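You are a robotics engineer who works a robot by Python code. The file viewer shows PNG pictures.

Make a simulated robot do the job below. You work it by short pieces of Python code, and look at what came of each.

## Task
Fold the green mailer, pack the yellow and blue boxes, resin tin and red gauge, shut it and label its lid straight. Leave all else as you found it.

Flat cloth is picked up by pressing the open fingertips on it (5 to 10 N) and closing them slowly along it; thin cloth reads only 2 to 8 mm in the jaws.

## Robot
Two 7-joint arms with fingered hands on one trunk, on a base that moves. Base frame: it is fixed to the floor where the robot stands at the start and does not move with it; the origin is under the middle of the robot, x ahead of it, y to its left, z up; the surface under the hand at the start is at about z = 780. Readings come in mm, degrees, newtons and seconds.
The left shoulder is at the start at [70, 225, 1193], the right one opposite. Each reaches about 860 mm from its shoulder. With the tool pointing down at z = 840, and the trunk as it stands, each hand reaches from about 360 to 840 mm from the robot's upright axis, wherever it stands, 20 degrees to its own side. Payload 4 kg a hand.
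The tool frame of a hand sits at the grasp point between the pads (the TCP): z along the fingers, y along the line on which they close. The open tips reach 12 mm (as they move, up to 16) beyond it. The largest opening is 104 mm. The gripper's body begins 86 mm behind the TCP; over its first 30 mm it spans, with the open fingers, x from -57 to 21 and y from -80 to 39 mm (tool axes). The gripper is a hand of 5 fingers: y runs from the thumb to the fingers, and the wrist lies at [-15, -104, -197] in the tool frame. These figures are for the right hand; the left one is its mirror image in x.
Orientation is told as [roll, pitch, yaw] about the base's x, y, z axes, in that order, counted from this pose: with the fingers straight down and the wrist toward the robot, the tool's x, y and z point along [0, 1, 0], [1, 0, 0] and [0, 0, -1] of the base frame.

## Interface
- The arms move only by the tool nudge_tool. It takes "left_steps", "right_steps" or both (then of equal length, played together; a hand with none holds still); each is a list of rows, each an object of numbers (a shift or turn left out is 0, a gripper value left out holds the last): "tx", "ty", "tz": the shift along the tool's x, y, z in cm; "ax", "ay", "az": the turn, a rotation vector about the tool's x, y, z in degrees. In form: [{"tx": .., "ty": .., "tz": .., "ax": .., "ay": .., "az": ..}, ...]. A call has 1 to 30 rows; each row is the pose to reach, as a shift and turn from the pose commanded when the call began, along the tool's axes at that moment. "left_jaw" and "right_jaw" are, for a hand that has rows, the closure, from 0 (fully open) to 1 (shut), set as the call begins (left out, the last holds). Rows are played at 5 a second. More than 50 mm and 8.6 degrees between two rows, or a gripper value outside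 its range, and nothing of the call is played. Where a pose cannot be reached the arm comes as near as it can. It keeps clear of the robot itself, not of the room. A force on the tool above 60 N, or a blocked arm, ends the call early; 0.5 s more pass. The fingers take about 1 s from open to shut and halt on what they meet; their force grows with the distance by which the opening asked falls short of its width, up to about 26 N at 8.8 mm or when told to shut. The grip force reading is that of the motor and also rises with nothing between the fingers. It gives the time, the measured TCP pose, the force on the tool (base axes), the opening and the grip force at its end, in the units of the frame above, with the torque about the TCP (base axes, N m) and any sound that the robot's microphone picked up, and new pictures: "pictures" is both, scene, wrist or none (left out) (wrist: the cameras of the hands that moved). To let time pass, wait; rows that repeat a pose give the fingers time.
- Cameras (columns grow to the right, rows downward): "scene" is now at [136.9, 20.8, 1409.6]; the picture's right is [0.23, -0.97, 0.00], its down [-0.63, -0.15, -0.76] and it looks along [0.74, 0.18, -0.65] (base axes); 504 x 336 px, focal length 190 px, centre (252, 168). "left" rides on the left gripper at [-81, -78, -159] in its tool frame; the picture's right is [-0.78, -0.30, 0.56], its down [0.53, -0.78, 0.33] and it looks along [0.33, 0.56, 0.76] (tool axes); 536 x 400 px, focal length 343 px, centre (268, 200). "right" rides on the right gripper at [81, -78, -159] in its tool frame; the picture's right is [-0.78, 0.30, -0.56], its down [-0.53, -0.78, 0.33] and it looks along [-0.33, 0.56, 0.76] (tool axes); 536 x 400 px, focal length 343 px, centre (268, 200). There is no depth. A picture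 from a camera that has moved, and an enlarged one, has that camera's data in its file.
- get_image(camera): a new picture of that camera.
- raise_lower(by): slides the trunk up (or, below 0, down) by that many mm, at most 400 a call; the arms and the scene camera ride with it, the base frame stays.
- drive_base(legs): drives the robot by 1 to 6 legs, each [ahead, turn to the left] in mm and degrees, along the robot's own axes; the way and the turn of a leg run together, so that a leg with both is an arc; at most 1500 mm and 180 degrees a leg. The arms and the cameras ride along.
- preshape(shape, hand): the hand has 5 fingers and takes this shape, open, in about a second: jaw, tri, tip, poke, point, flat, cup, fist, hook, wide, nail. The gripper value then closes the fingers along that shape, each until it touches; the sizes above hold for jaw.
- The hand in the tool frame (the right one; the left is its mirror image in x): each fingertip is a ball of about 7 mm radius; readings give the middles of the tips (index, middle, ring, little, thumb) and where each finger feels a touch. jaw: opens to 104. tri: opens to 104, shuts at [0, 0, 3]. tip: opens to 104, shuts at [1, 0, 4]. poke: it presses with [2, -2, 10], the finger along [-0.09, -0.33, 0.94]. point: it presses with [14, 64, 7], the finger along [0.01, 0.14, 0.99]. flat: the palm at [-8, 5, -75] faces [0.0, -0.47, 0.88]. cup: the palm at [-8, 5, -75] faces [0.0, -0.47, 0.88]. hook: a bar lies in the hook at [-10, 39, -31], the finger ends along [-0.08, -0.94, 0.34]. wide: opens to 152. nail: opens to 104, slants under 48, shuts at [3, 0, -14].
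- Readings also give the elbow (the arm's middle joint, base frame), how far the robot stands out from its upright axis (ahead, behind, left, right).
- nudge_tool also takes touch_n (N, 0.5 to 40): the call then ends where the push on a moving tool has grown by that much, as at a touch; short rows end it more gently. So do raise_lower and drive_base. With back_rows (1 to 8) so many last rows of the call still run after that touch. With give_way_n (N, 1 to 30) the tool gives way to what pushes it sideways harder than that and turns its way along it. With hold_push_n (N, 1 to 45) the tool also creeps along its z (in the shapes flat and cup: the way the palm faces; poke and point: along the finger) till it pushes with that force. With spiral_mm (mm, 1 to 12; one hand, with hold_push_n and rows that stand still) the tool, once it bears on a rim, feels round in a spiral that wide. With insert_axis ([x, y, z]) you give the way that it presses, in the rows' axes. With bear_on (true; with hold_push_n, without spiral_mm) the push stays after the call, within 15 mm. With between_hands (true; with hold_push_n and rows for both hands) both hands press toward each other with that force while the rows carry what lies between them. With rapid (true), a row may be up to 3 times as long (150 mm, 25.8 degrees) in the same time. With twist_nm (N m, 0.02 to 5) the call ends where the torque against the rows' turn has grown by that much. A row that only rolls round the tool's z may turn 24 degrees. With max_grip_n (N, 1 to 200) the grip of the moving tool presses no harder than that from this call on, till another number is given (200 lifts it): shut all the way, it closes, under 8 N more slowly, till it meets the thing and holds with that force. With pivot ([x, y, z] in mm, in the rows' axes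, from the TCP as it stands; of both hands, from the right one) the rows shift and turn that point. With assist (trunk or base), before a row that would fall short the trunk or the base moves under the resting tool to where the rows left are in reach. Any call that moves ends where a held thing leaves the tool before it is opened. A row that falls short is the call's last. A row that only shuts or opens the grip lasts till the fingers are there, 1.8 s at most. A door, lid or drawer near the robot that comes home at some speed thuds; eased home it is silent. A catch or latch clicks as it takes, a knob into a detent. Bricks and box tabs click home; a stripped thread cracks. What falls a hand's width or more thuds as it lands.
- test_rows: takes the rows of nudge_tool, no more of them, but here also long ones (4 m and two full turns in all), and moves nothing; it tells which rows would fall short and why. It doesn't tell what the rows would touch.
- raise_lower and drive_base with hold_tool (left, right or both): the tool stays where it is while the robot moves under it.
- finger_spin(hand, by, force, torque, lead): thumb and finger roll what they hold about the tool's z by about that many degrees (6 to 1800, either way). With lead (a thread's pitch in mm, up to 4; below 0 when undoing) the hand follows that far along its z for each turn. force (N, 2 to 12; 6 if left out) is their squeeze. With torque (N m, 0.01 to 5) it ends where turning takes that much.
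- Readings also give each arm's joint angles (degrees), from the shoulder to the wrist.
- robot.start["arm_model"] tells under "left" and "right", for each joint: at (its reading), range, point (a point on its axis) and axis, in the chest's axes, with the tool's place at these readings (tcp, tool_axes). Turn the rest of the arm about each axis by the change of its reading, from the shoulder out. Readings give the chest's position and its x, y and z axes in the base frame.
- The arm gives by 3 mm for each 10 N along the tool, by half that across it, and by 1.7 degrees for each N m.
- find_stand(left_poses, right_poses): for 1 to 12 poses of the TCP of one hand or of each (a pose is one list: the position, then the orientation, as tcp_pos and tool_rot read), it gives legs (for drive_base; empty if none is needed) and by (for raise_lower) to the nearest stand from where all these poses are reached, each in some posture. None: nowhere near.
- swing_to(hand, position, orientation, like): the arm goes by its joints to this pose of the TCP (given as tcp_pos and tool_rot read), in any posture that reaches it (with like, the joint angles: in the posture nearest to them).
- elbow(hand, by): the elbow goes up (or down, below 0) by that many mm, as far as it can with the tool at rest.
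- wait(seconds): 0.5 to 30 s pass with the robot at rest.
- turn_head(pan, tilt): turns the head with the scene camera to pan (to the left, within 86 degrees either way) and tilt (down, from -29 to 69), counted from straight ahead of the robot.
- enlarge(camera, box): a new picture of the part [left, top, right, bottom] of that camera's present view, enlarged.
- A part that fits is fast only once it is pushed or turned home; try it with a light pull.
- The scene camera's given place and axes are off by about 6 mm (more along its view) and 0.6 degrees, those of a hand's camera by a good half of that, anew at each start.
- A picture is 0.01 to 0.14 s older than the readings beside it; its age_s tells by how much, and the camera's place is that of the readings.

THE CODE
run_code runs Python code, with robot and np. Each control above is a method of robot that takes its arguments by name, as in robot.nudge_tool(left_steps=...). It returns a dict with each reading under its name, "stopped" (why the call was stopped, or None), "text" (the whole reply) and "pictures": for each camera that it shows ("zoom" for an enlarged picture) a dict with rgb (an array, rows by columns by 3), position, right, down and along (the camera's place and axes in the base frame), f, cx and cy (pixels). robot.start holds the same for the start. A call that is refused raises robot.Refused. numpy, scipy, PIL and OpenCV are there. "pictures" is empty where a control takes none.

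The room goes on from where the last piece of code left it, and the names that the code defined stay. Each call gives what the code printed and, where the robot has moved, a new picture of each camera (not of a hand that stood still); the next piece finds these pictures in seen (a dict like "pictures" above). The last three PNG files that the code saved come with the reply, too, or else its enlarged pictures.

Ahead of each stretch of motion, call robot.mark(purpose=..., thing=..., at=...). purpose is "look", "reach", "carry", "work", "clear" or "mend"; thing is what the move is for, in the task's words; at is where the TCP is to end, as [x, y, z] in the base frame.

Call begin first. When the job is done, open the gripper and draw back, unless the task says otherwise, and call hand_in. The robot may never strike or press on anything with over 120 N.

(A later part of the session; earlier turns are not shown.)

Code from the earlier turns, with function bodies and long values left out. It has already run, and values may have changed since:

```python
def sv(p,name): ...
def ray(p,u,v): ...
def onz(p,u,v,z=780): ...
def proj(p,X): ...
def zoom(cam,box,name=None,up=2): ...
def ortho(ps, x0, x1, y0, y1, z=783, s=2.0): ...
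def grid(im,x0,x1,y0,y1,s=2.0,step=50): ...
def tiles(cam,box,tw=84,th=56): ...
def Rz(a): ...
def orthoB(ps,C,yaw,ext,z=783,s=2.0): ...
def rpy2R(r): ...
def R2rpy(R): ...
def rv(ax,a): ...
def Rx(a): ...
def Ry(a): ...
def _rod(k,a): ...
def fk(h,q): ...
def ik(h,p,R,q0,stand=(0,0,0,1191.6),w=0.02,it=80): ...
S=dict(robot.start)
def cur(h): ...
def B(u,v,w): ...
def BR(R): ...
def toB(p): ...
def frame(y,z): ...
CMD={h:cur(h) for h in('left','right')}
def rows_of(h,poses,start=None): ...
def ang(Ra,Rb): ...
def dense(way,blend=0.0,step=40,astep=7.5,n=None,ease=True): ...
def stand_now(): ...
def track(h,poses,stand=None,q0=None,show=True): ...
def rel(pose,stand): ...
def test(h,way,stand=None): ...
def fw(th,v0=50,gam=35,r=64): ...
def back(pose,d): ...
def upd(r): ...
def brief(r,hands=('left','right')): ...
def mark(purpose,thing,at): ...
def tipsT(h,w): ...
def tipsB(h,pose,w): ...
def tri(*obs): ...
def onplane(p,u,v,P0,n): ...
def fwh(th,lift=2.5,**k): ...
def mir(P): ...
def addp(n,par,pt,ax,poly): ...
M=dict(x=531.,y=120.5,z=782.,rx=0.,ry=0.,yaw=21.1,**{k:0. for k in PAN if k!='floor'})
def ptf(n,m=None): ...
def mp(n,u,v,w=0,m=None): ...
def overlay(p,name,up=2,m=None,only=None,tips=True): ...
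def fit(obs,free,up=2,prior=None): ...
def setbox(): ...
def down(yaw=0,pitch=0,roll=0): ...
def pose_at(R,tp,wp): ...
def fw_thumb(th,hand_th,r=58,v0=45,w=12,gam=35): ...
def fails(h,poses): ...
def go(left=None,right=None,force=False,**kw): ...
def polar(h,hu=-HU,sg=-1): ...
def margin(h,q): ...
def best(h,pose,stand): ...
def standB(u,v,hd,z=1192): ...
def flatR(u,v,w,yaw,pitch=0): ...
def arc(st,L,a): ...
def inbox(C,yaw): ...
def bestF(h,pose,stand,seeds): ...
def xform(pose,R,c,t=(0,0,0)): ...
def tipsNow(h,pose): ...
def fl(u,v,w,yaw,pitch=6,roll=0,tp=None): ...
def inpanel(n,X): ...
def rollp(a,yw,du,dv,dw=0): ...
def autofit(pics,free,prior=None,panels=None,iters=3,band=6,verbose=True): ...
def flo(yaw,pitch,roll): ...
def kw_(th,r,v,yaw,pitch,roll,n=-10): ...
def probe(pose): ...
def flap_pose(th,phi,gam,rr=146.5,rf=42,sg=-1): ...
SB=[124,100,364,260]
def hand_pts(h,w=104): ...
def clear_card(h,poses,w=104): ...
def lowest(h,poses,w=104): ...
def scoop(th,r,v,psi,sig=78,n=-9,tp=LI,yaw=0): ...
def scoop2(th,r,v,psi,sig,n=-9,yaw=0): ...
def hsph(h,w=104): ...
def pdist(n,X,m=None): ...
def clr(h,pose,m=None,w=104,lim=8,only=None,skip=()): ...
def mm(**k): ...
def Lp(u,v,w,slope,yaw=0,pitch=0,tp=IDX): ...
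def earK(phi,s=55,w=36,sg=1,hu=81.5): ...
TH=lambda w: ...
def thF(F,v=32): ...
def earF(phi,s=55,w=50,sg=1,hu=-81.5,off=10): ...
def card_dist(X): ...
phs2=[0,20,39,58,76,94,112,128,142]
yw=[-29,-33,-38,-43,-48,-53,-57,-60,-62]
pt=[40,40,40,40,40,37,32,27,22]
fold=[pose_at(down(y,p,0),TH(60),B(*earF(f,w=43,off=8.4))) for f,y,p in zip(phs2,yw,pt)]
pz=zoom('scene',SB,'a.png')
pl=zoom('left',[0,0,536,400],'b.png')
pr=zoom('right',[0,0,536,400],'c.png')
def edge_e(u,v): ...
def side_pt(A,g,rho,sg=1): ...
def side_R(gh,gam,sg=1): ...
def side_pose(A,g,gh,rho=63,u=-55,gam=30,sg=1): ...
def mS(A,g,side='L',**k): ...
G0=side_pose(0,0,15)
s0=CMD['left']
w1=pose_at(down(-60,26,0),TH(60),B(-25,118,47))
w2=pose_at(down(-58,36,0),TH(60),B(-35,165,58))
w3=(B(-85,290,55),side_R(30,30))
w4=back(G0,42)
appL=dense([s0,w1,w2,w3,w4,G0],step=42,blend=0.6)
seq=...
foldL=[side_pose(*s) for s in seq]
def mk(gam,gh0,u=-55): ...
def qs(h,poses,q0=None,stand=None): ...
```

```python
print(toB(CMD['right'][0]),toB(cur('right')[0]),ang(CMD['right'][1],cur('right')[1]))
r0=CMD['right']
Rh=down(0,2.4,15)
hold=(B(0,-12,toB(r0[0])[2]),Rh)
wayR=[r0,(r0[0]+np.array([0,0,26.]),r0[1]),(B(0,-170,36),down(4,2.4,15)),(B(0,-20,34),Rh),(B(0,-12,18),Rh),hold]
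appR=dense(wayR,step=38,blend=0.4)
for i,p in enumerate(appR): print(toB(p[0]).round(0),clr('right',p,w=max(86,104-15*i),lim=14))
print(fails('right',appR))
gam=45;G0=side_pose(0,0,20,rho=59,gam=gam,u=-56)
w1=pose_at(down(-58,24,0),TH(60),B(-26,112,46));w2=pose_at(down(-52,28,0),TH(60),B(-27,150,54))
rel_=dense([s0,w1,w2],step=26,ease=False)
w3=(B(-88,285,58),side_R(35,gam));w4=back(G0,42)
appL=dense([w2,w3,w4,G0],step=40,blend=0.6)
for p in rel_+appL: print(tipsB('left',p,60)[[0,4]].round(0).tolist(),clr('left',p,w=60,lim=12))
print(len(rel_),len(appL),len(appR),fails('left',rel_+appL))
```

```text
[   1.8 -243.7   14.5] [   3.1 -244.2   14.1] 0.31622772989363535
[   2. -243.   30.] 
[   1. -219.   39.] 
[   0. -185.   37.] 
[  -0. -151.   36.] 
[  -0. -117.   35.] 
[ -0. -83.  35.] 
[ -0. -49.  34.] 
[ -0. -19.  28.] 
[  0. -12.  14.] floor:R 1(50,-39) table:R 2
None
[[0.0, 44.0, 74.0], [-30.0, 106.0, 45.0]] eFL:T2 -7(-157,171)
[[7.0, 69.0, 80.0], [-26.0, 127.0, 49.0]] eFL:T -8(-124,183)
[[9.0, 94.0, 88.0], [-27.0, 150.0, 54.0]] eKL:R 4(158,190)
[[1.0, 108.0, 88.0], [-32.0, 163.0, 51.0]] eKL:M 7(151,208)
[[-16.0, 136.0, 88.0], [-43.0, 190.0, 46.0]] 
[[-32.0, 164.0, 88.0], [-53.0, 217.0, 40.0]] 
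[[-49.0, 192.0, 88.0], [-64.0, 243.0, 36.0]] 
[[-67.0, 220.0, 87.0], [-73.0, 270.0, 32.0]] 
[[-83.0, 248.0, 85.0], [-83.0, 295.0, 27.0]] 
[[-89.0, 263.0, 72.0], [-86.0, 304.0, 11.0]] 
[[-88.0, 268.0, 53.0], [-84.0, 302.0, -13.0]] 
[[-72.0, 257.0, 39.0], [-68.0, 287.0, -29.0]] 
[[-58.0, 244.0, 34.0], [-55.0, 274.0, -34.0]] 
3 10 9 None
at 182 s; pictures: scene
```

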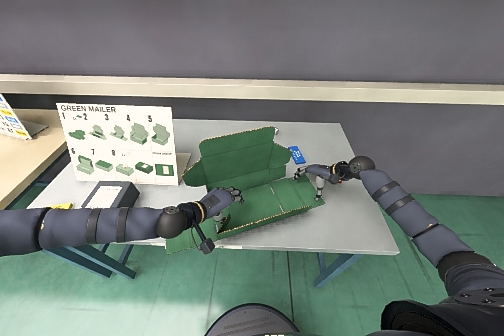

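```python
w1=pose_at(down(-60,28,0),TH(60),B(-26,112,48));w2=pose_at(down(-54,35,0),TH(60),B(-28,150,56))
rel_=dense([s0,w1,w2],step=26,ease=False)
appL=dense([w2,w3,w4,G0],step=40,blend=0.6)
CMD['right']=(cur('right')[0]-np.array([0,0,8.5]),cur('right')[1]);r0=CMD['right']
hold=(B(0,-12,6.0),Rh)
wayR=[r0,(r0[0]+np.array([0,0,30.]),r0[1]),(B(0,-170,38),down(4,2.4,15)),(B(0,-20,36),Rh),(B(0,-12,20),Rh)]
appR=dense(wayR,step=42,blend=0.4)+[(B(0,-12,13),Rh),hold]
print(len(rel_),len(appL),len(appR))
mark('clear','green mailer front left ear',rel_[-1][0])
r=go(left=rel_,quiet=True)
mark('reach','green mailer left side panel',G0[0])
r=go(left=appL,right=appR,rj=0.17)
print(tipsNow('left',cur('left')).round(0))
pz=zoom('scene',SB,'a.png');pl=zoom('left',[0,0,536,400],'b.png');pr=zoom('right',[0,0,536,400],'c.png')
autofit([pz,pl,pr],['x','y','yaw','F','K','lid','eFL','eKL'],band=6)
overlay(pz,'a.png');overlay(pl,'b.png');overlay(pr,'c.png')
```

```text
3 9 10
t 187.2 stopped: None
   left_force: [-0.9, 0.0, -0.2]
   left_wrist_torque: [0.0, 0.0, -0.02]
   left_grip_width: 59.2
   left_grasp_force: 0.0
   left_fingertips: [[-6.0, 36.7, 3.8], [11.8, 37.3, 3.7], [27.5, 38.2, 0.0], [42.8, 39.0, -11.5], [-1.2, -37.5, 3.7]]
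   left_joint angles: [17.3, 54.5, -85.5, 83.6, -131.7, -75.9, 157.9]
   right_force: [-0.3, -5.7, 29.1]
   right_wrist_torque: [-0.31, -0.25, -0.15]
   right_grip_width: 84.4
   right_grasp_force: 0.0
   right_fingertips: [[6.5, 49.4, 4.2], [-10.7, 50.2, 3.7], [-27.1, 50.8, 1.0], [-41.9, 48.3, -14.9], [-0.2, -52.2, 1.9]]
   right_touch: [-, [-14.9, 51.4, 12.3], [-31.2, 54.0, 8.0], -, [-4.4, -57.5, 8.7]]
   right_joint angles: [11.8, 21.8, -32.9, 112.6, 16.8, -68.0, 36.2]
   left joints allow a turn about the tool's z of: [150.0, -40.0]
   right joints allow a turn about the tool's z of: [70.0, -210.0]
   left tcpB [-54.8 261.8   0.6] cmd err [ 1.2 -0.7 -0.8] 0.6
   right tcpB [ -2.4 -10.3  14.6] cmd err [-2.4  1.7  8.6] 0.4
[[-56. 243.  33.]
 [-44. 254.  38.]
 [-35. 267.  43.]
 [-32. 284.  51.]
 [-53. 272. -36.]]
{'x': 534.1, 'y': 150.0, 'yaw': 33.4, 'F': 88.5, 'K': 79.8, 'lid': 19.7, 'eFL': 70.6, 'eKL': 93.9} n 275 med res 0.94
at 187 s; pictures: scene, right, left, a.png, b.png, c.png
```

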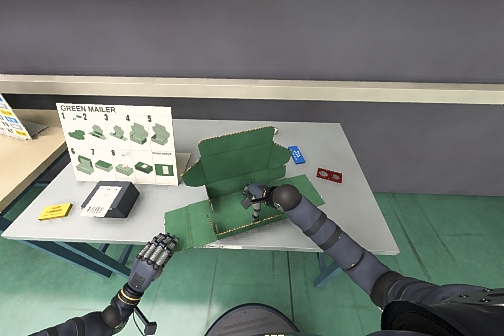

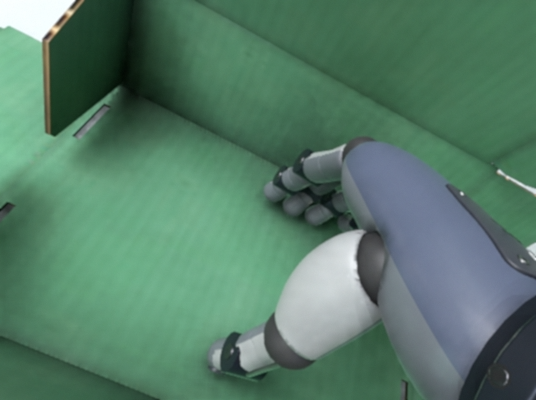

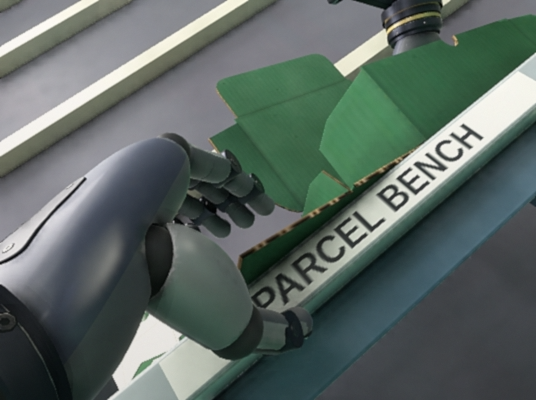

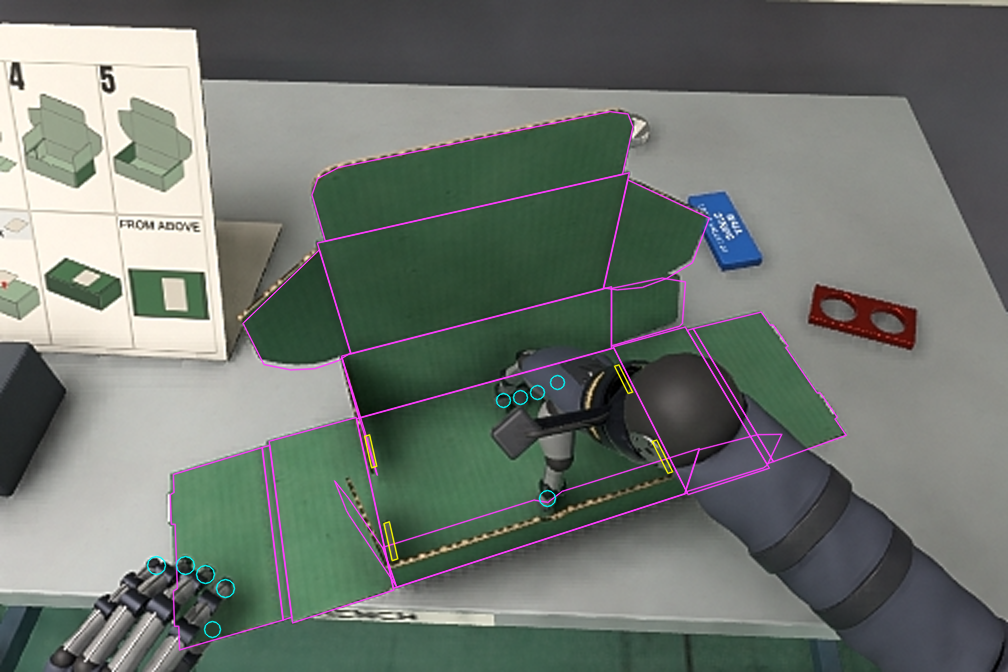

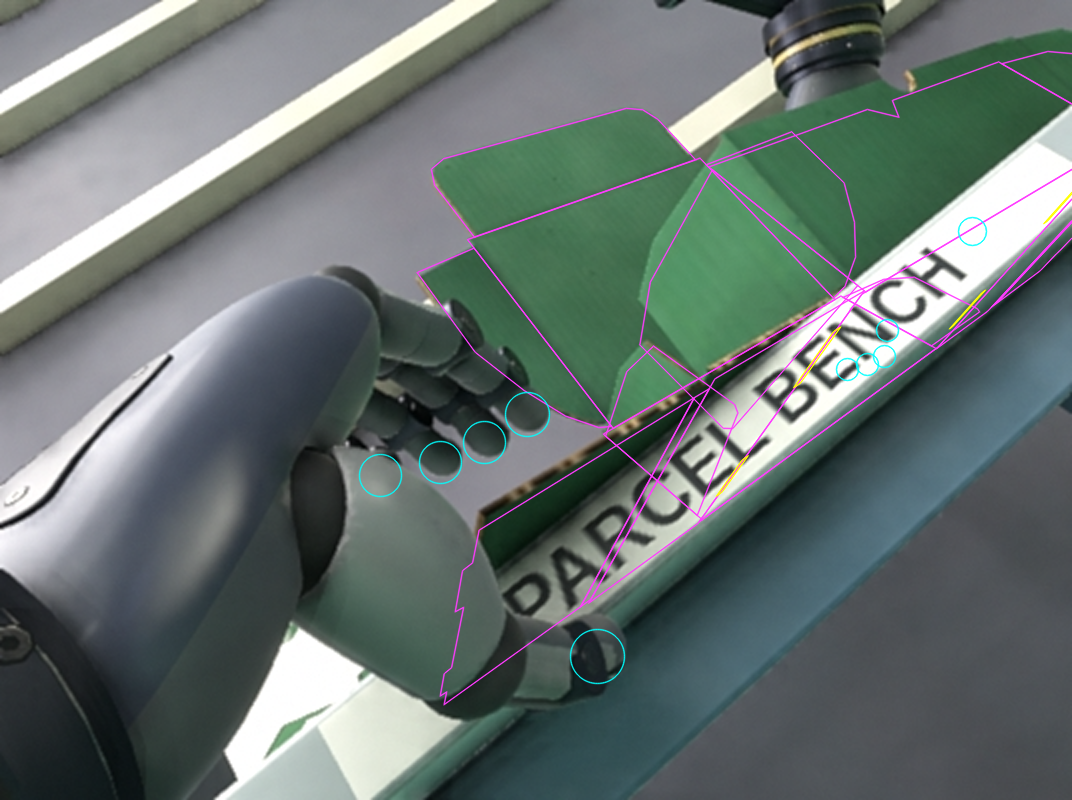

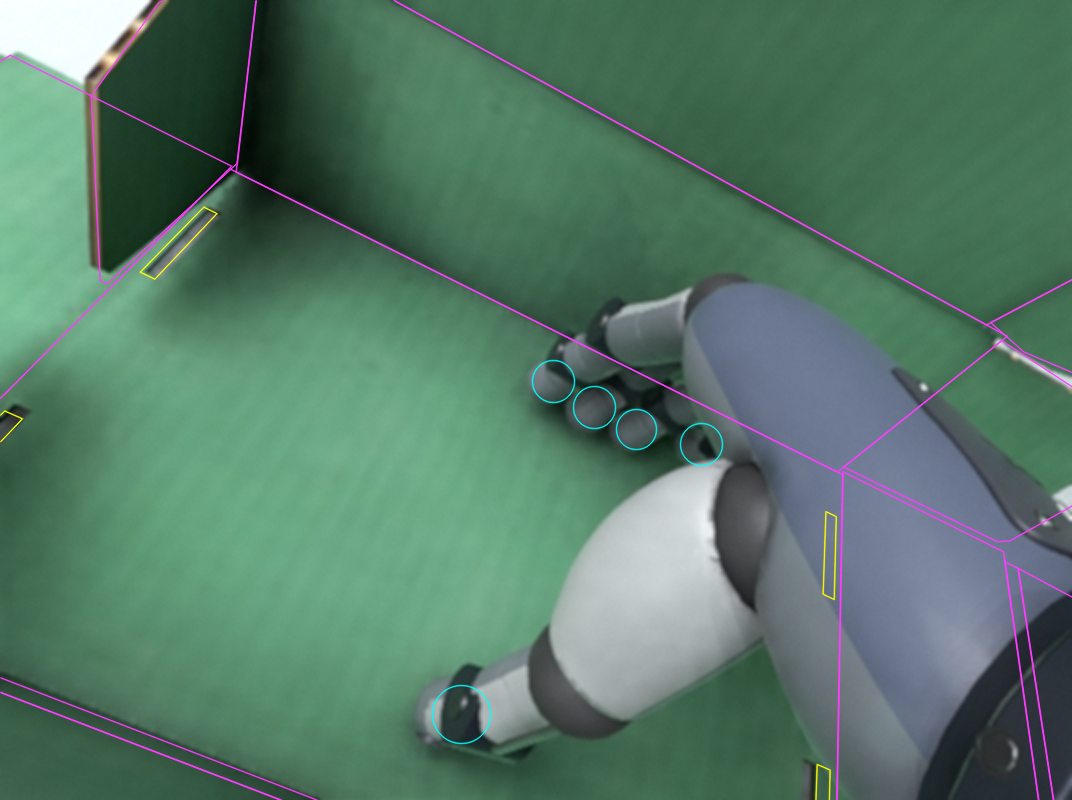

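```python
M.update(F=78,K=77,lid=24)
obs=[(pz,'F',(-158.5,123.5,0),393,564),(pl,'F',(-158.5,123.5,0),726,129),(pl,'F',(-158.5,-11,0),908,71),(pl,'eFL',(-140,200,0),638,298),(pl,'eFL',(-87,199,0),706,369),(pl,'eFL',(-152.5,175,0),651,243),(pr,'eKL',(140,200,0),90,80),(pr,'eKL',(87,199,0),100,268),(pz,'lid',(318,115.5,0),319,243),(pz,'K',(158.5,123.5,0),342,357)]
fit(obs,['F','eFL','eKL','K','lid']);setbox()
def mkfold(seq,gam=45,u=-56,rho=59): return [side_pose(A,g,gh,gam=gam,u=u,rho=rho) for A,g,gh in seq]
seq=[(0,9,27),(0,19,35),(1,30,43),(2,41,51),(3,52,59),(4,63,67),(5,74,75),(6,85,83),(8,95,90),(14,103,97),(23,110,104),(34,117,111),(46,124,118),(58,130,123),(70,135,127),(82,139,130)]
foldL=mkfold(seq)
for s,p in zip(seq,foldL): print(s,toB(p[0]).round(0),clr('left',p,mS(s[0],s[1]),w=3,lim=14,skip=('iL',)))
o,w=qs('left',foldL);print(o.round()[::2],w);print(fails('left',foldL))
```

```text
{'F': 76.0, 'eFL': 77.0, 'eKL': 92.9, 'K': 78.3, 'lid': 21.8} res mm [ 5.8  1.3  4.1  0.4 10.7  2.8  0.2  1.5  1.1  2.2]
(0, 9, 27) [-56. 262.  11.] 
(0, 19, 35) [-56. 259.  21.] 
(1, 30, 43) [-56. 255.  32.] 
(2, 41, 51) [-56. 248.  43.] 
(3, 52, 59) [-56. 240.  52.] 
(4, 63, 67) [-56. 230.  59.] 
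(5, 74, 75) [-56. 219.  65.] 
(6, 85, 83) [-56. 208.  68.] 
(8, 95, 90) [-56. 198.  71.] 
(14, 103, 97) [-56. 188.  78.] 
(23, 110, 104) [-56. 177.  87.] 
(34, 117, 111) [-56. 163.  97.] eFL:I1 14(-171,163)
(46, 124, 118) [-56. 147. 106.] eFL:I 10(-169,172)
(58, 130, 123) [-56. 129. 112.] 
(70, 135, 127) [-56. 111. 116.] 
(82, 139, 130) [-56.  92. 117.] 
[[  18.   60.  -85.   91. -131.  -68.  152.]
 [  20.   69.  -83.  108. -125.  -48.  138.]
 [  19.   73.  -76.  122. -104.  -27.  111.]
 [  27.   71.  -78.  133.  -37.  -23.   40.]
 [  46.   63.  -91.  138.   -6.  -45.   10.]
 [  55.   50.  -93.  139.   10.  -68.   -1.]
 [  62.   33.  -93.  135.   22.  -90.   -6.]
 [  65.   20.  -92.  127.   29. -101.   -8.]] 0.1309791912306694
None
at 187 s; pictures: scene
```

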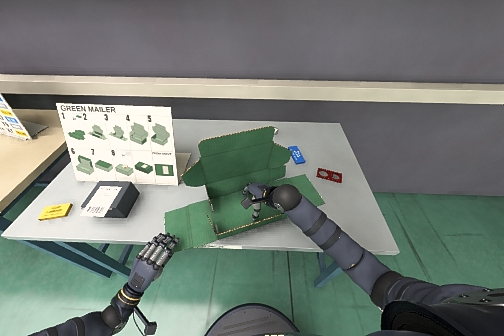

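```python
mark('reach','green mailer left side panel',G0[0])
r=go(left=[G0],lj=1,max_grip_n=22)
print(tipsNow('left',cur('left')).round(0))
pz=zoom('scene',SB,'a.png');pl=zoom('left',[0,0,536,400],'b.png')
```

```text
t 190.3 stopped: None
   left_force: [-1.5, -0.8, 6.3]
   left_mean force: [-0.27, 0.4, 2.41]
   left_wrist_torque: [-0.06, -0.11, -0.01]
   left_grip_width: 1.7
   left_grasp_force: 22.2
   left_fingertips: [[-5.8, 5.9, 4.9], [11.0, 2.3, 2.2], [28.0, -1.2, 0.2], [42.4, 2.1, -12.0], [-1.9, -8.7, -0.2]]
   left_touch: [[-8.1, 2.6, 6.5], [9.8, -3.0, 4.4], -, -, [-0.4, -5.2, -0.9]]
   left_joint angles: [17.3, 54.6, -85.4, 84.0, -131.7, -76.2, 157.9]
   left joints allow a turn about the tool's z of: [150.0, -40.0]
   left tcpB [-53.  261.    3.2] cmd err [ 1.9 -0.9  1.8] 0.5
[[-54. 252.   6.]
 [-44. 266.   8.]
 [-33. 280.   9.]
 [-31. 296.  18.]
 [-54. 263.  -5.]]
at 190 s; pictures: scene, left, a.png, b.png
```

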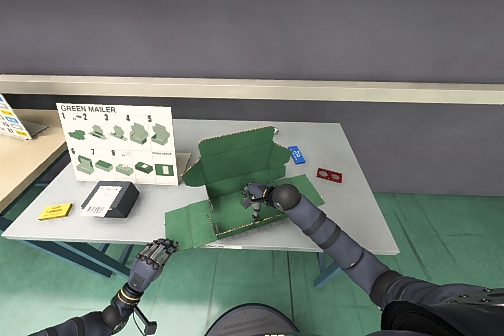

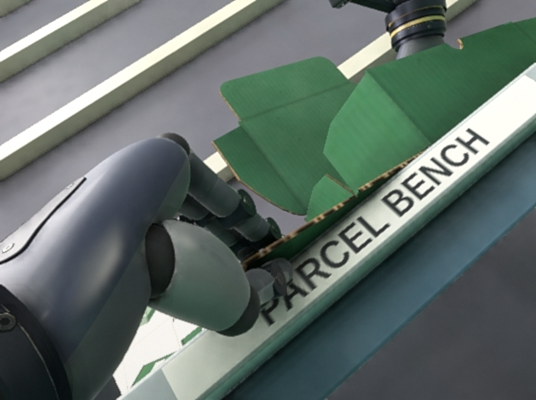

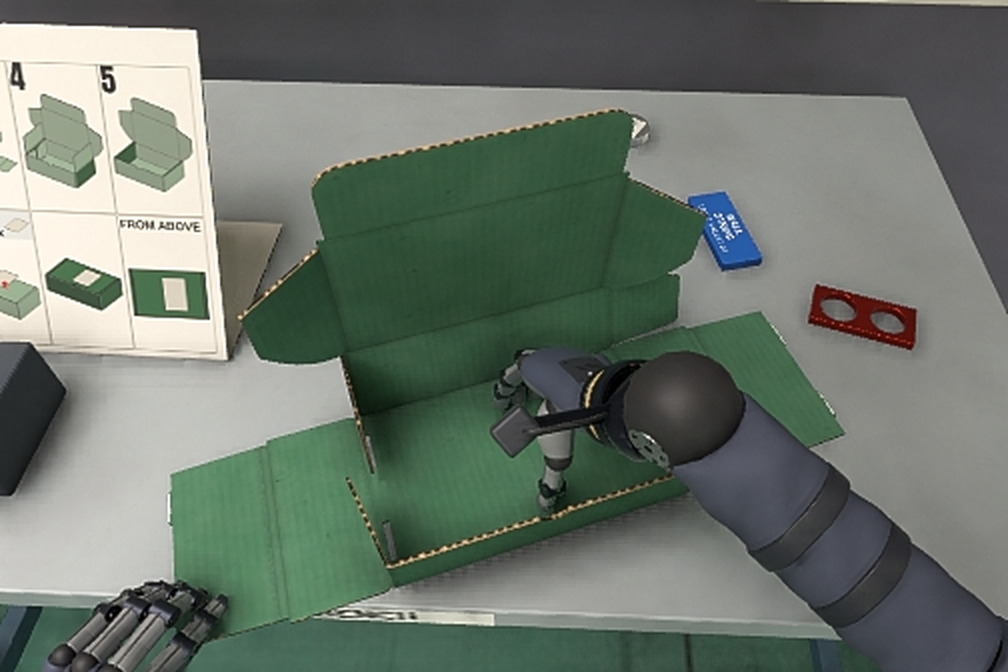

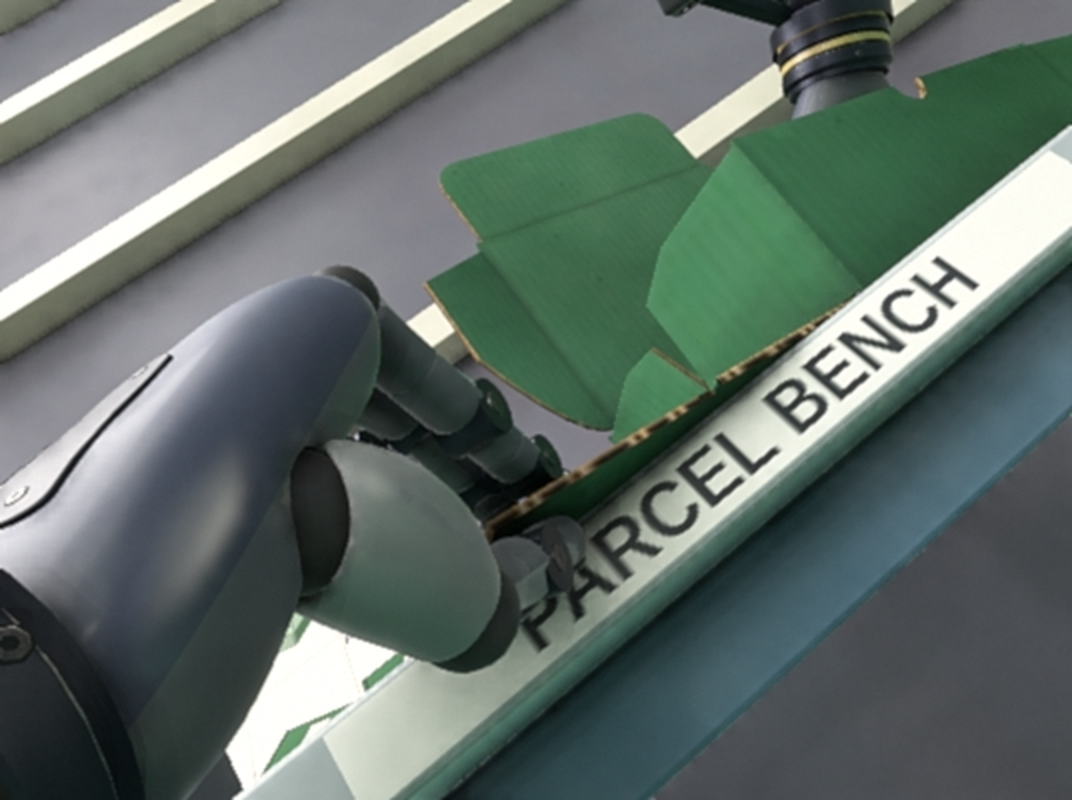

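```python
mark('work','green mailer left inner wall',foldL[8][0])
r=go(left=foldL[:9])
print(tipsNow('left',cur('left')).round(0))
pz=zoom('scene',SB,'a.png');pl=zoom('left',[0,0,536,400],'b.png');pr=zoom('right',[0,0,536,400],'c.png')
```

```text
t 192.8 stopped: None
   left_force: [1.6, 2.9, 0.8]
   left_wrist_torque: [0.02, -0.03, -0.03]
   left_grip_width: 0.7
   left_grasp_force: 22.3
   left_fingertips: [[-9.3, -0.7, 2.3], [9.7, 0.8, 2.3], [28.1, 1.2, 1.3], [42.4, 2.1, -12.0], [-0.9, -11.6, 0.3]]
   left_touch: [[-9.1, -5.4, 2.7], [9.7, -4.0, 1.7], [28.6, -3.5, 1.1], -, [-0.1, -6.7, 0.8]]
   left_joint angles: [49.9, 62.0, -95.8, 137.5, -6.6, -44.9, 11.3]
   left joints allow a turn about the tool's z of: [210.0, -200.0]
   left tcpB [-55.2 196.8  71.7] cmd err [ 0.8 -0.8  0.7] 0.8
[[-60. 198.  63.]
 [-47. 196.  77.]
 [-35. 195.  91.]
 [-34. 194. 110.]
 [-56. 208.  71.]]
at 193 s; pictures: scene, left, a.png, b.png, c.png
```

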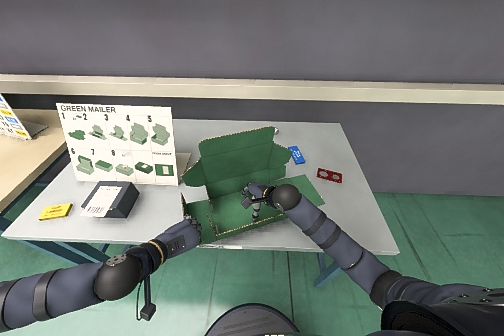

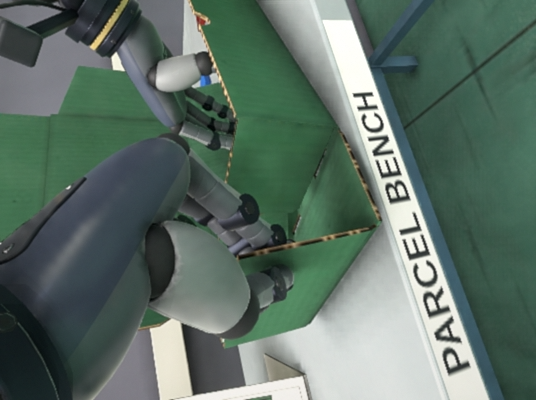

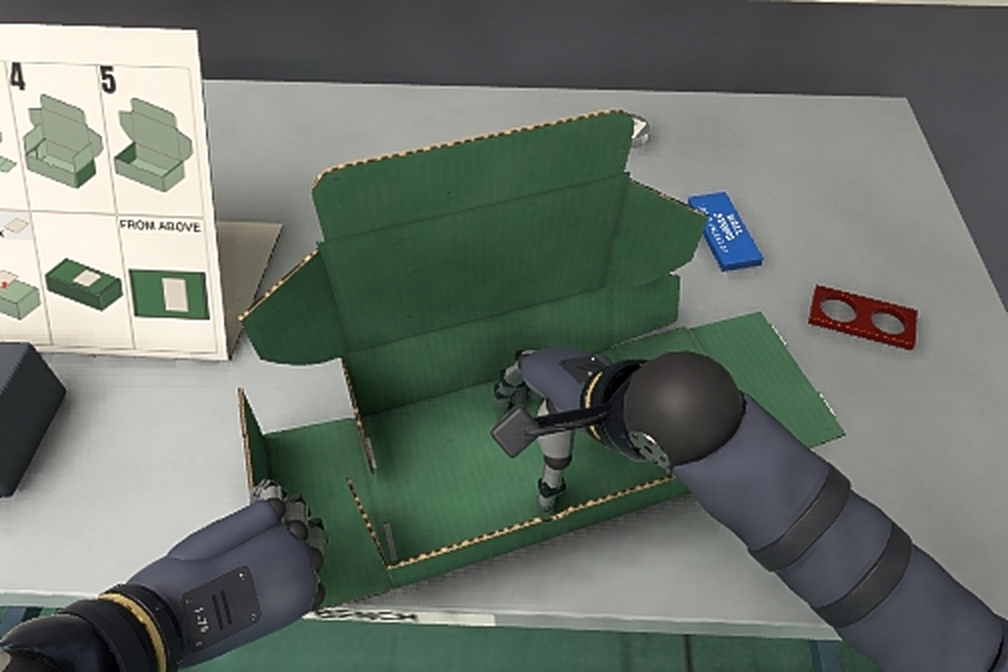

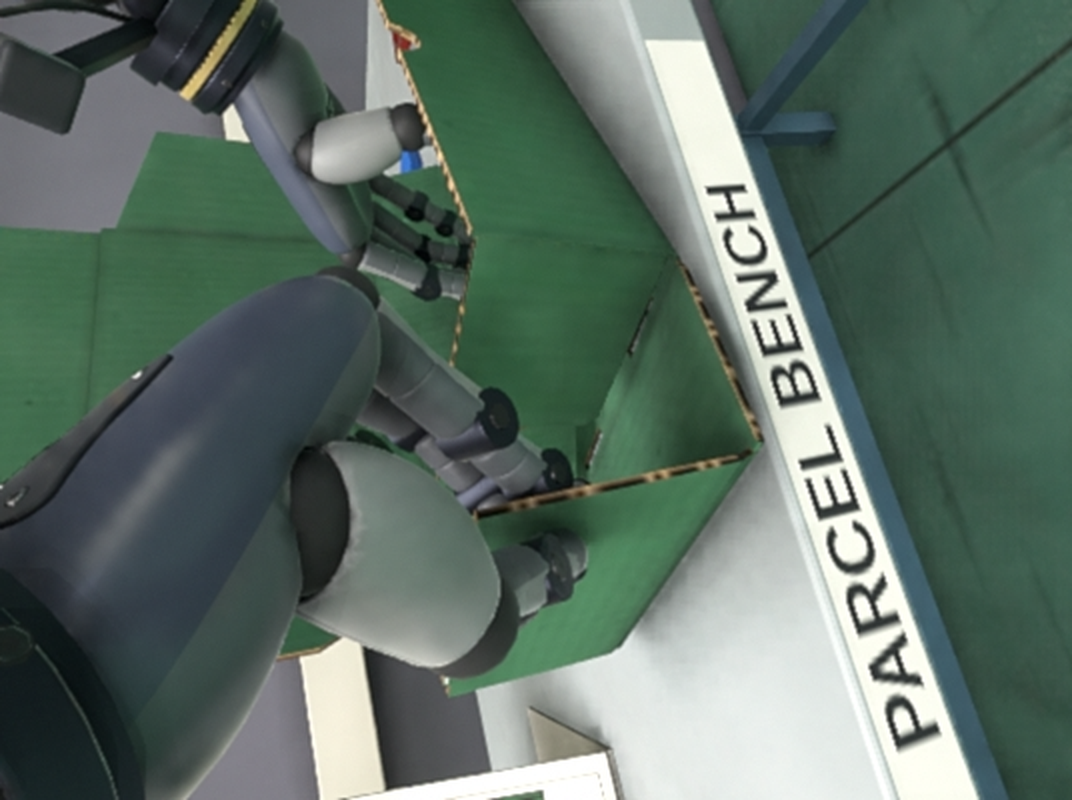

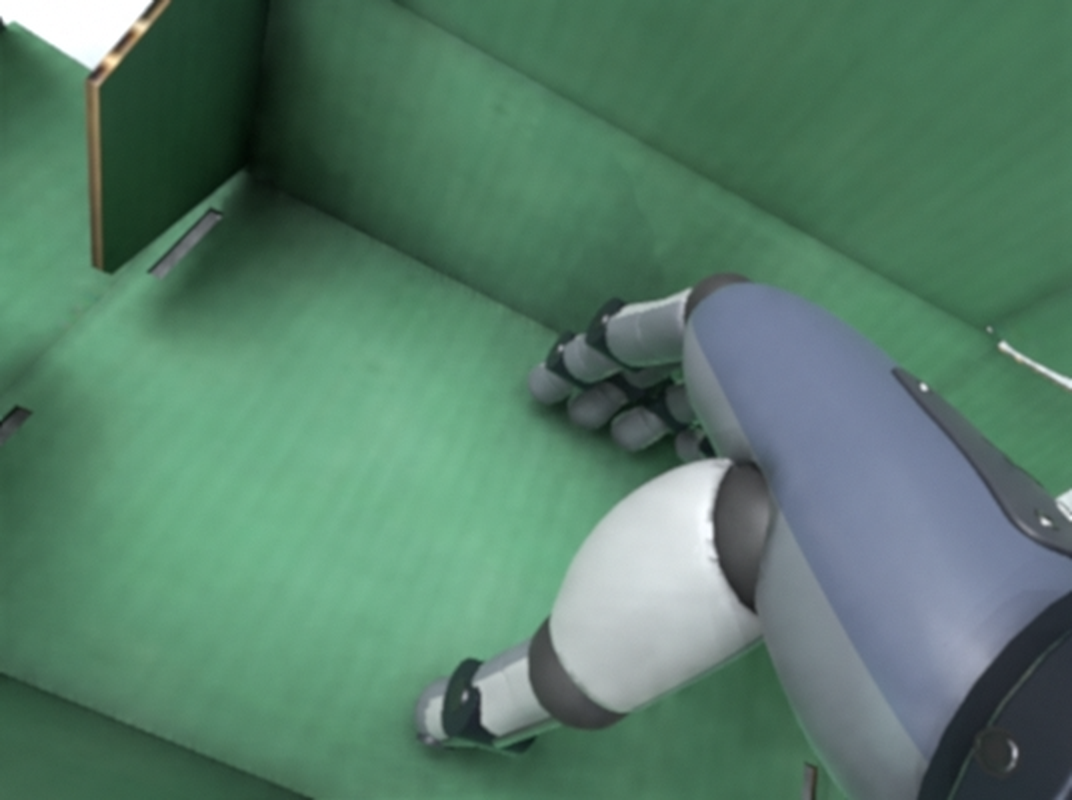

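```python
seq2=[(14,105,98),(24,113,106),(35,121,114),(47,128,121),(59,135,127),(71,141,132),(82,146,136)]
f2=mkfold(seq2)
for s,p in zip(seq2,f2): print(s,toB(p[0]).round(0),clr('left',p,mS(s[0],s[1]),w=3,lim=14,skip=('iL',)))
mark('work','green mailer left side wall',f2[-1][0])
r=go(left=f2)
print(tipsNow('left',cur('left')).round(0))
pz=zoom('scene',SB,'a.png');pl=zoom('left',[0,0,536,400],'b.png');pr=zoom('right',[0,0,536,400],'c.png')
```

```text
(14, 105, 98) [-56. 186.  77.] 
(24, 113, 106) [-56. 174.  87.] 
(35, 121, 114) [-56. 159.  96.] eFL:I1 10(-169,161)
(47, 128, 121) [-56. 143. 105.] eFL:I 7(-167,171)
(59, 135, 127) [-56. 124. 110.] 
(71, 141, 132) [-56. 105. 112.] 
(82, 146, 136) [-56.  88. 111.] 
t 194.8 stopped: None
   left_force: [1.3, 2.0, 2.1]
   left_wrist_torque: [0.06, 0.16, -0.05]
   left_grip_width: 0.6
   left_grasp_force: 22.0
   left_fingertips: [[-8.0, -0.9, 3.4], [9.7, 0.8, 2.3], [26.9, 0.4, 1.0], [42.4, 2.1, -12.0], [-0.7, -13.0, 2.3]]
   left_touch: [[-7.0, -6.1, 2.3], [11.2, -3.6, 1.9], [26.9, -3.0, 1.2], -, [-0.8, -8.4, 1.2]]
   left_joint angles: [68.6, 10.6, -96.1, 117.5, 35.3, -104.8, -9.2]
   left joints allow a turn about the tool's z of: [60.0, -140.0]
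   left tcpB [-55.3  86.9 108.6] cmd err [ 0.7 -1.  -2.5] 0.7
[[-59.  93. 104.]
 [-47.  82. 112.]
 [-36.  73. 121.]
 [-34.  57. 134.]
 [-54.  97. 117.]]
at 195 s; pictures: scene, left, a.png, b.png, c.png
```

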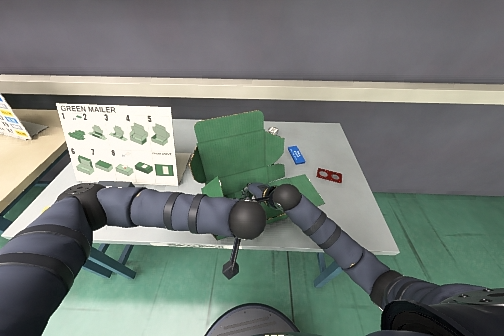

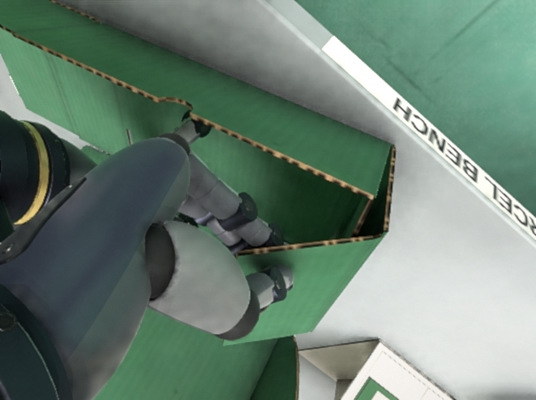

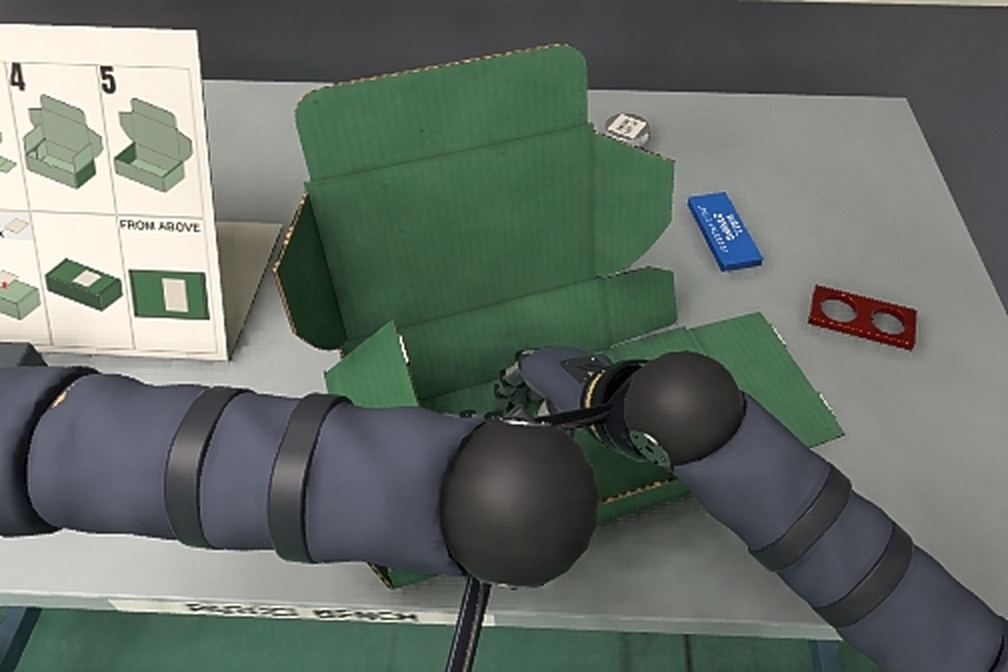

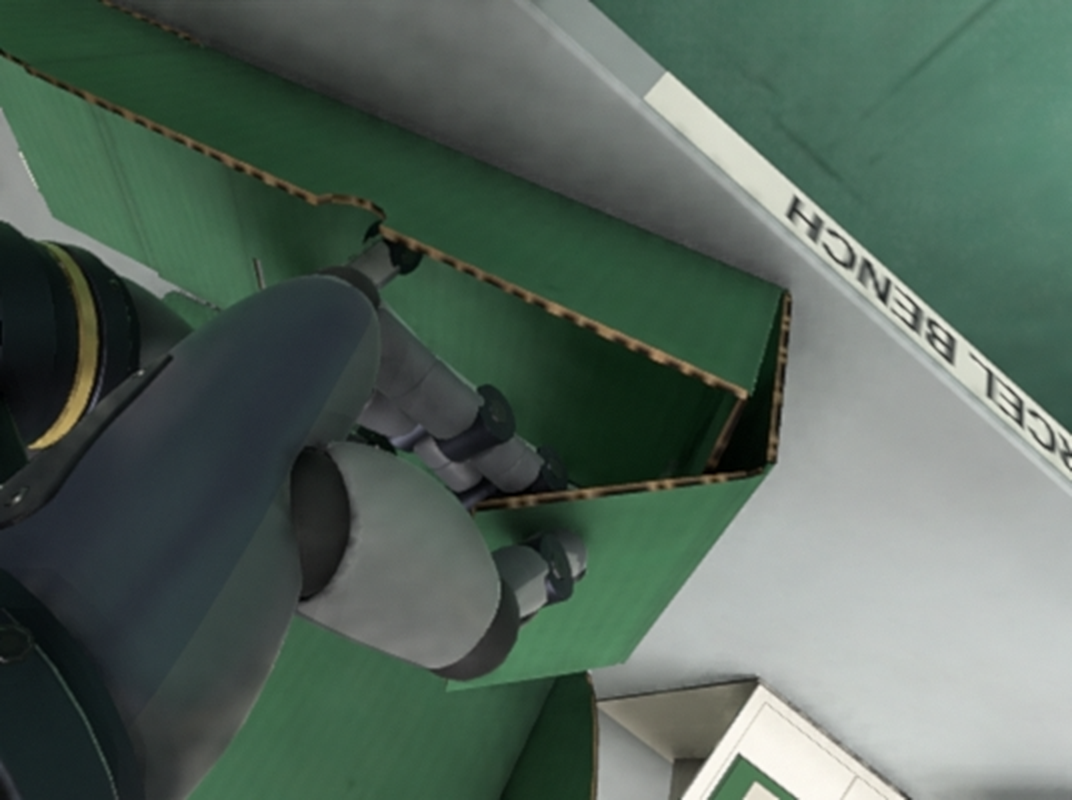

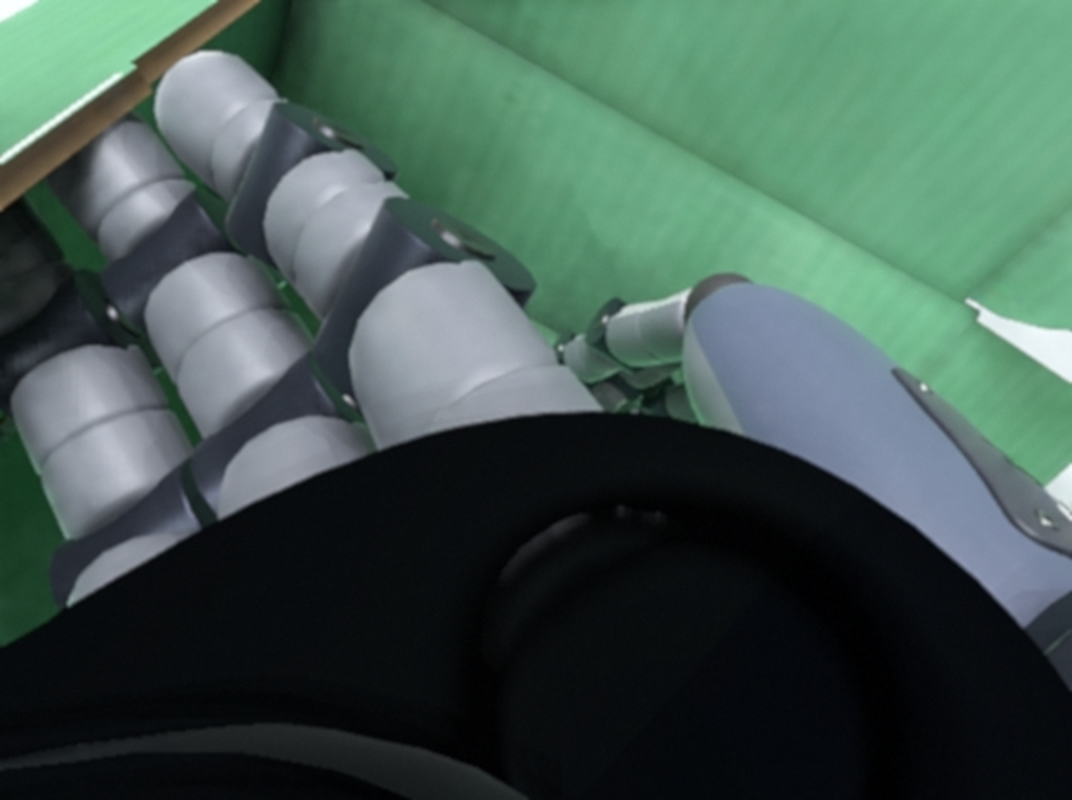

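```python
M.update(K=70,lid=10,dL=55,dR=25,oL=80,sL=30,iL=30,eFL=90,F=80)
obs=[(pz,'lid',(318,115.5,0),305,183),(pz,'lid',(318,-115.5,0),593,124),(pz,'dL',(287.5,183,0),276,268),(pz,'dL',(227,183,0),297,338),(pz,'dR',(287.5,-183,0),674,160),(pz,'dR',(227,-183,0),671,221),(pz,'eKR',(140,-200,0),675,273),(pz,'eKR',(87,-199,0),676,325),(pz,'K',(158.5,-115.5,0),597,277),
(pz,'iL',(76,285,0),392,321),(pz,'oL',(83,203.5,0),326,374),(pz,'iR',(-76,-285,0),845,435),(pz,'iR',(76,-285,0),762,312),
(pl,'oL',(-83,203.5,0),773,463),(pl,'oL',(-83,126,0),787,293),(pl,'F',(-158.5,123.5,0),745,394),(pl,'F',(-158.5,11,0),385,232),(pl,'F',(-158.5,-11,0),317,202),(pl,'iL',(76,285,0),447,688),(pl,'iL',(78.5,210,0),622,662),(pl,'iL',(-76,285,0),475,507)]
fit(obs,['x','y','yaw','K','lid','dL','dR','oL','sL','iL','F','eKR'])
overlay(pz,'a.png');overlay(pl,'b.png')
def hh(pl_,pr_,wl=3,wr=86):
    Nl,Pl,Rl=hsph('left',wl);Nr,Pr,Rr=hsph('right',wr);A=pl_[0]+Pl@pl_[1].T;Bq=pr_[0]+Pr@pr_[1].T
    D=np.linalg.norm(A[:,None]-Bq[None],axis=2)-Rl[:,None]-Rr[None];i,j=np.unravel_index(D.argmin(),D.shape);return '%s-%s %.0f'%(Nl[i],Nr[j],D[i,j])
print(hh(cur('left'),cur('right')));print(S['right_force'])
```

```text
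{'x': 534.7, 'y': 148.9, 'yaw': 33.9, 'K': 64.5, 'lid': 15.0, 'dL': 60.1, 'dR': 30.0, 'oL': 80.8, 'sL': 96.9, 'iL': -37.4, 'F': 76.1, 'eKR': -4.8} res mm [0.9 1.1 1.8 2.5 0.5 0.5 0.4 4.3 2.2 4.3 1.4 1.9 1.5 3.1 3.6 3.4 2.3 1.5 2.7 2.1 1.5]
P1-cam -27
[2.4, -4.1, 30.2]
at 195 s; pictures: a.png, b.png
```

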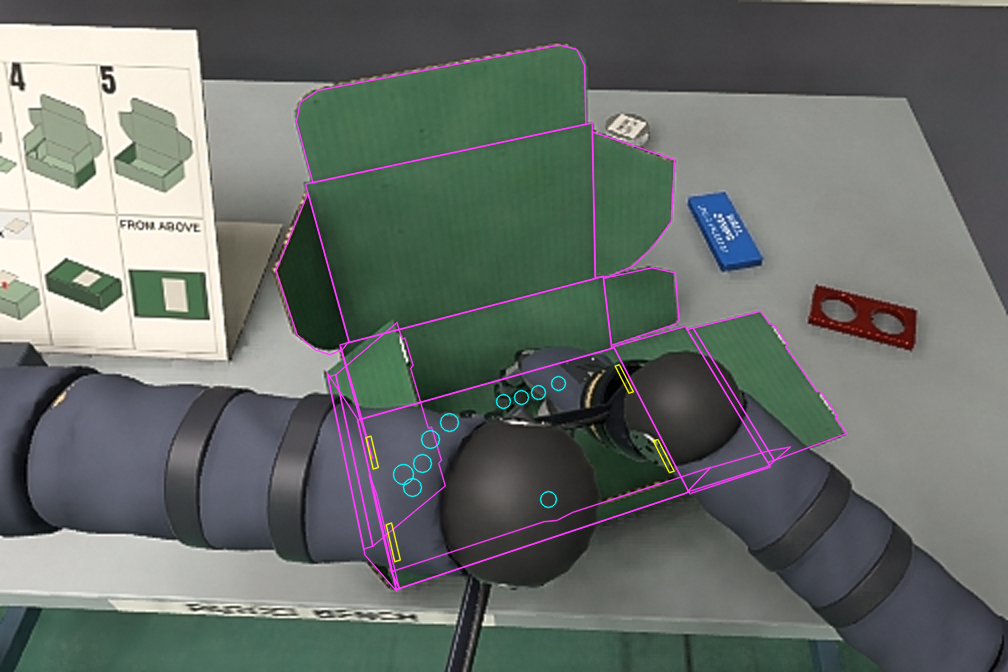

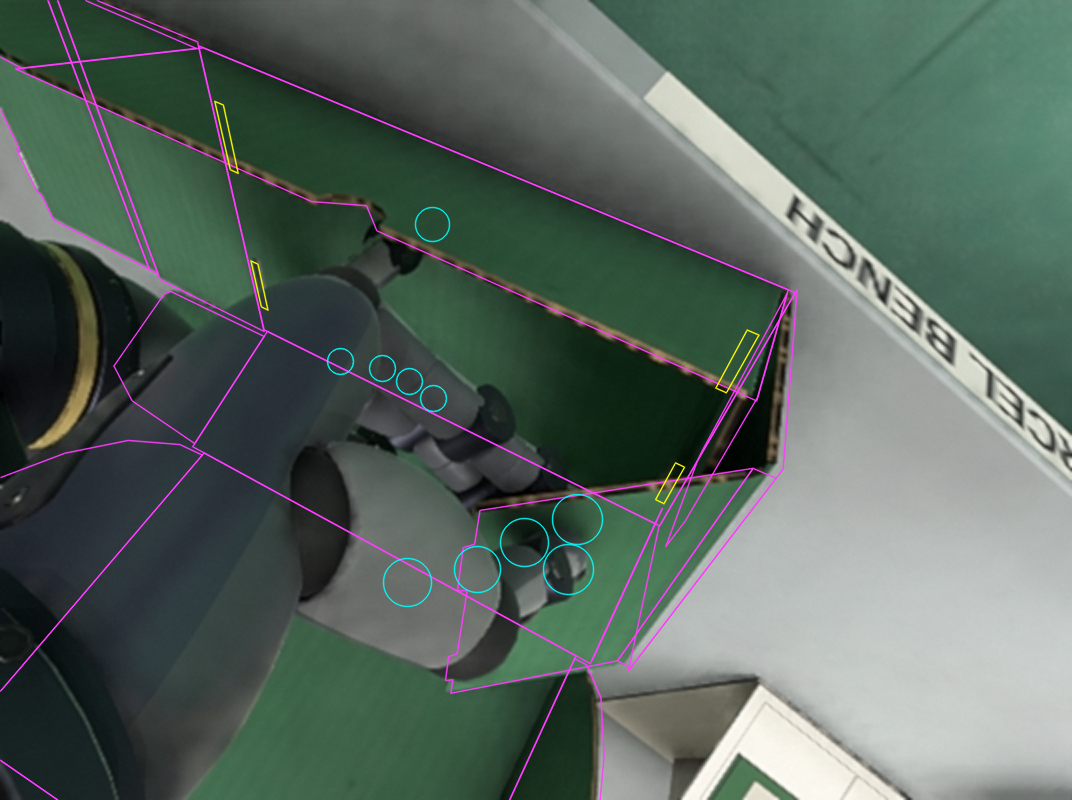

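```python
setbox()
def inner_pt(A,g,rho,off=8.4,sg=1):
    a=np.radians(A);s=np.radians((A+g)/2);G=np.radians(g)
    v=126+77.5*np.cos(a)+6.5*np.cos(s)+rho*np.cos(G)+off*np.sin(G);w=1.4+77.5*np.sin(a)+6.5*np.sin(s)+rho*np.sin(G)-off*np.cos(G)
    return sg*v,w
def roll_pose(A,g,gh,w,rho=50,u=-12,gam=35,sg=1,off=8.4):
    return pose_at(side_R(gh,gam,sg),[-6*sg,w/2+7,3],B(u,*inner_pt(A,g,rho,off,sg)))
s0=CMD['left']
for gam in (25,35,45):
    x1=side_pose(66,130,122,gam=45,u=-58,rho=62)
    x2=side_pose(56,108,100,gam=45,u=-72,rho=92)
    x3=(B(-62,200,160),side_R(72,(45+gam)/2))
    x4=roll_pose(46,92,50,60,rho=62,off=26,gam=gam,u=-22)
    x5=roll_pose(46,92,47,60,off=12,gam=gam)
    reg=dense([s0,x1,x2,x3,x4,x5],step=36,blend=0.5)
    rs=[(52,104,46),(59,118,47),(66,132,49),(74,148,52),(81,164,56),(86,180,61),(88,196,68)]
    rol=[roll_pose(A,g,gh,60,gam=gam) for A,g,gh in rs]
    fin=[roll_pose(88,215,77,45,gam=gam),roll_pose(89,232,85,36,gam=gam),roll_pose(90,270,90,9,gam=gam)]
    o,w=qs('left',reg+rol+fin)
    print(gam,len(reg),'err',round(w,1),'min',o.min(0).round(),'max',o.max(0).round(),'step',np.abs(np.diff(o,axis=0)).max().round(),'min|j6|',np.abs(o[:,5]).min().round(),'end',o[-1].round())
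```

```text
25 14 err 31.7 min [ -15.   14.  -95.  112.   22. -103.  -92.] max [ 68.  34.   4. 141. 104. -47.   0.] step 26.0 min|j6| 47.0 end [ 11.  21. -31. 117.  34. -71. -48.]
35 14 err 36.9 min [ -20.   12.  -95.  115.   22. -103. -100.] max [ 68.  34.   7. 139. 101. -42.  -0.] step 26.0 min|j6| 42.0 end [  1.  13. -24. 121.  24. -67. -62.]
45 14 err 40.6 min [ -25.   10.  -95.  118.   17. -103. -115.] max [ 68.  33.   1. 138. 109. -22.  -0.] step 26.0 min|j6| 22.0 end [ -7.  10. -23. 123.  17. -57. -70.]
at 195 s; pictures: none, as the robot has not moved
```

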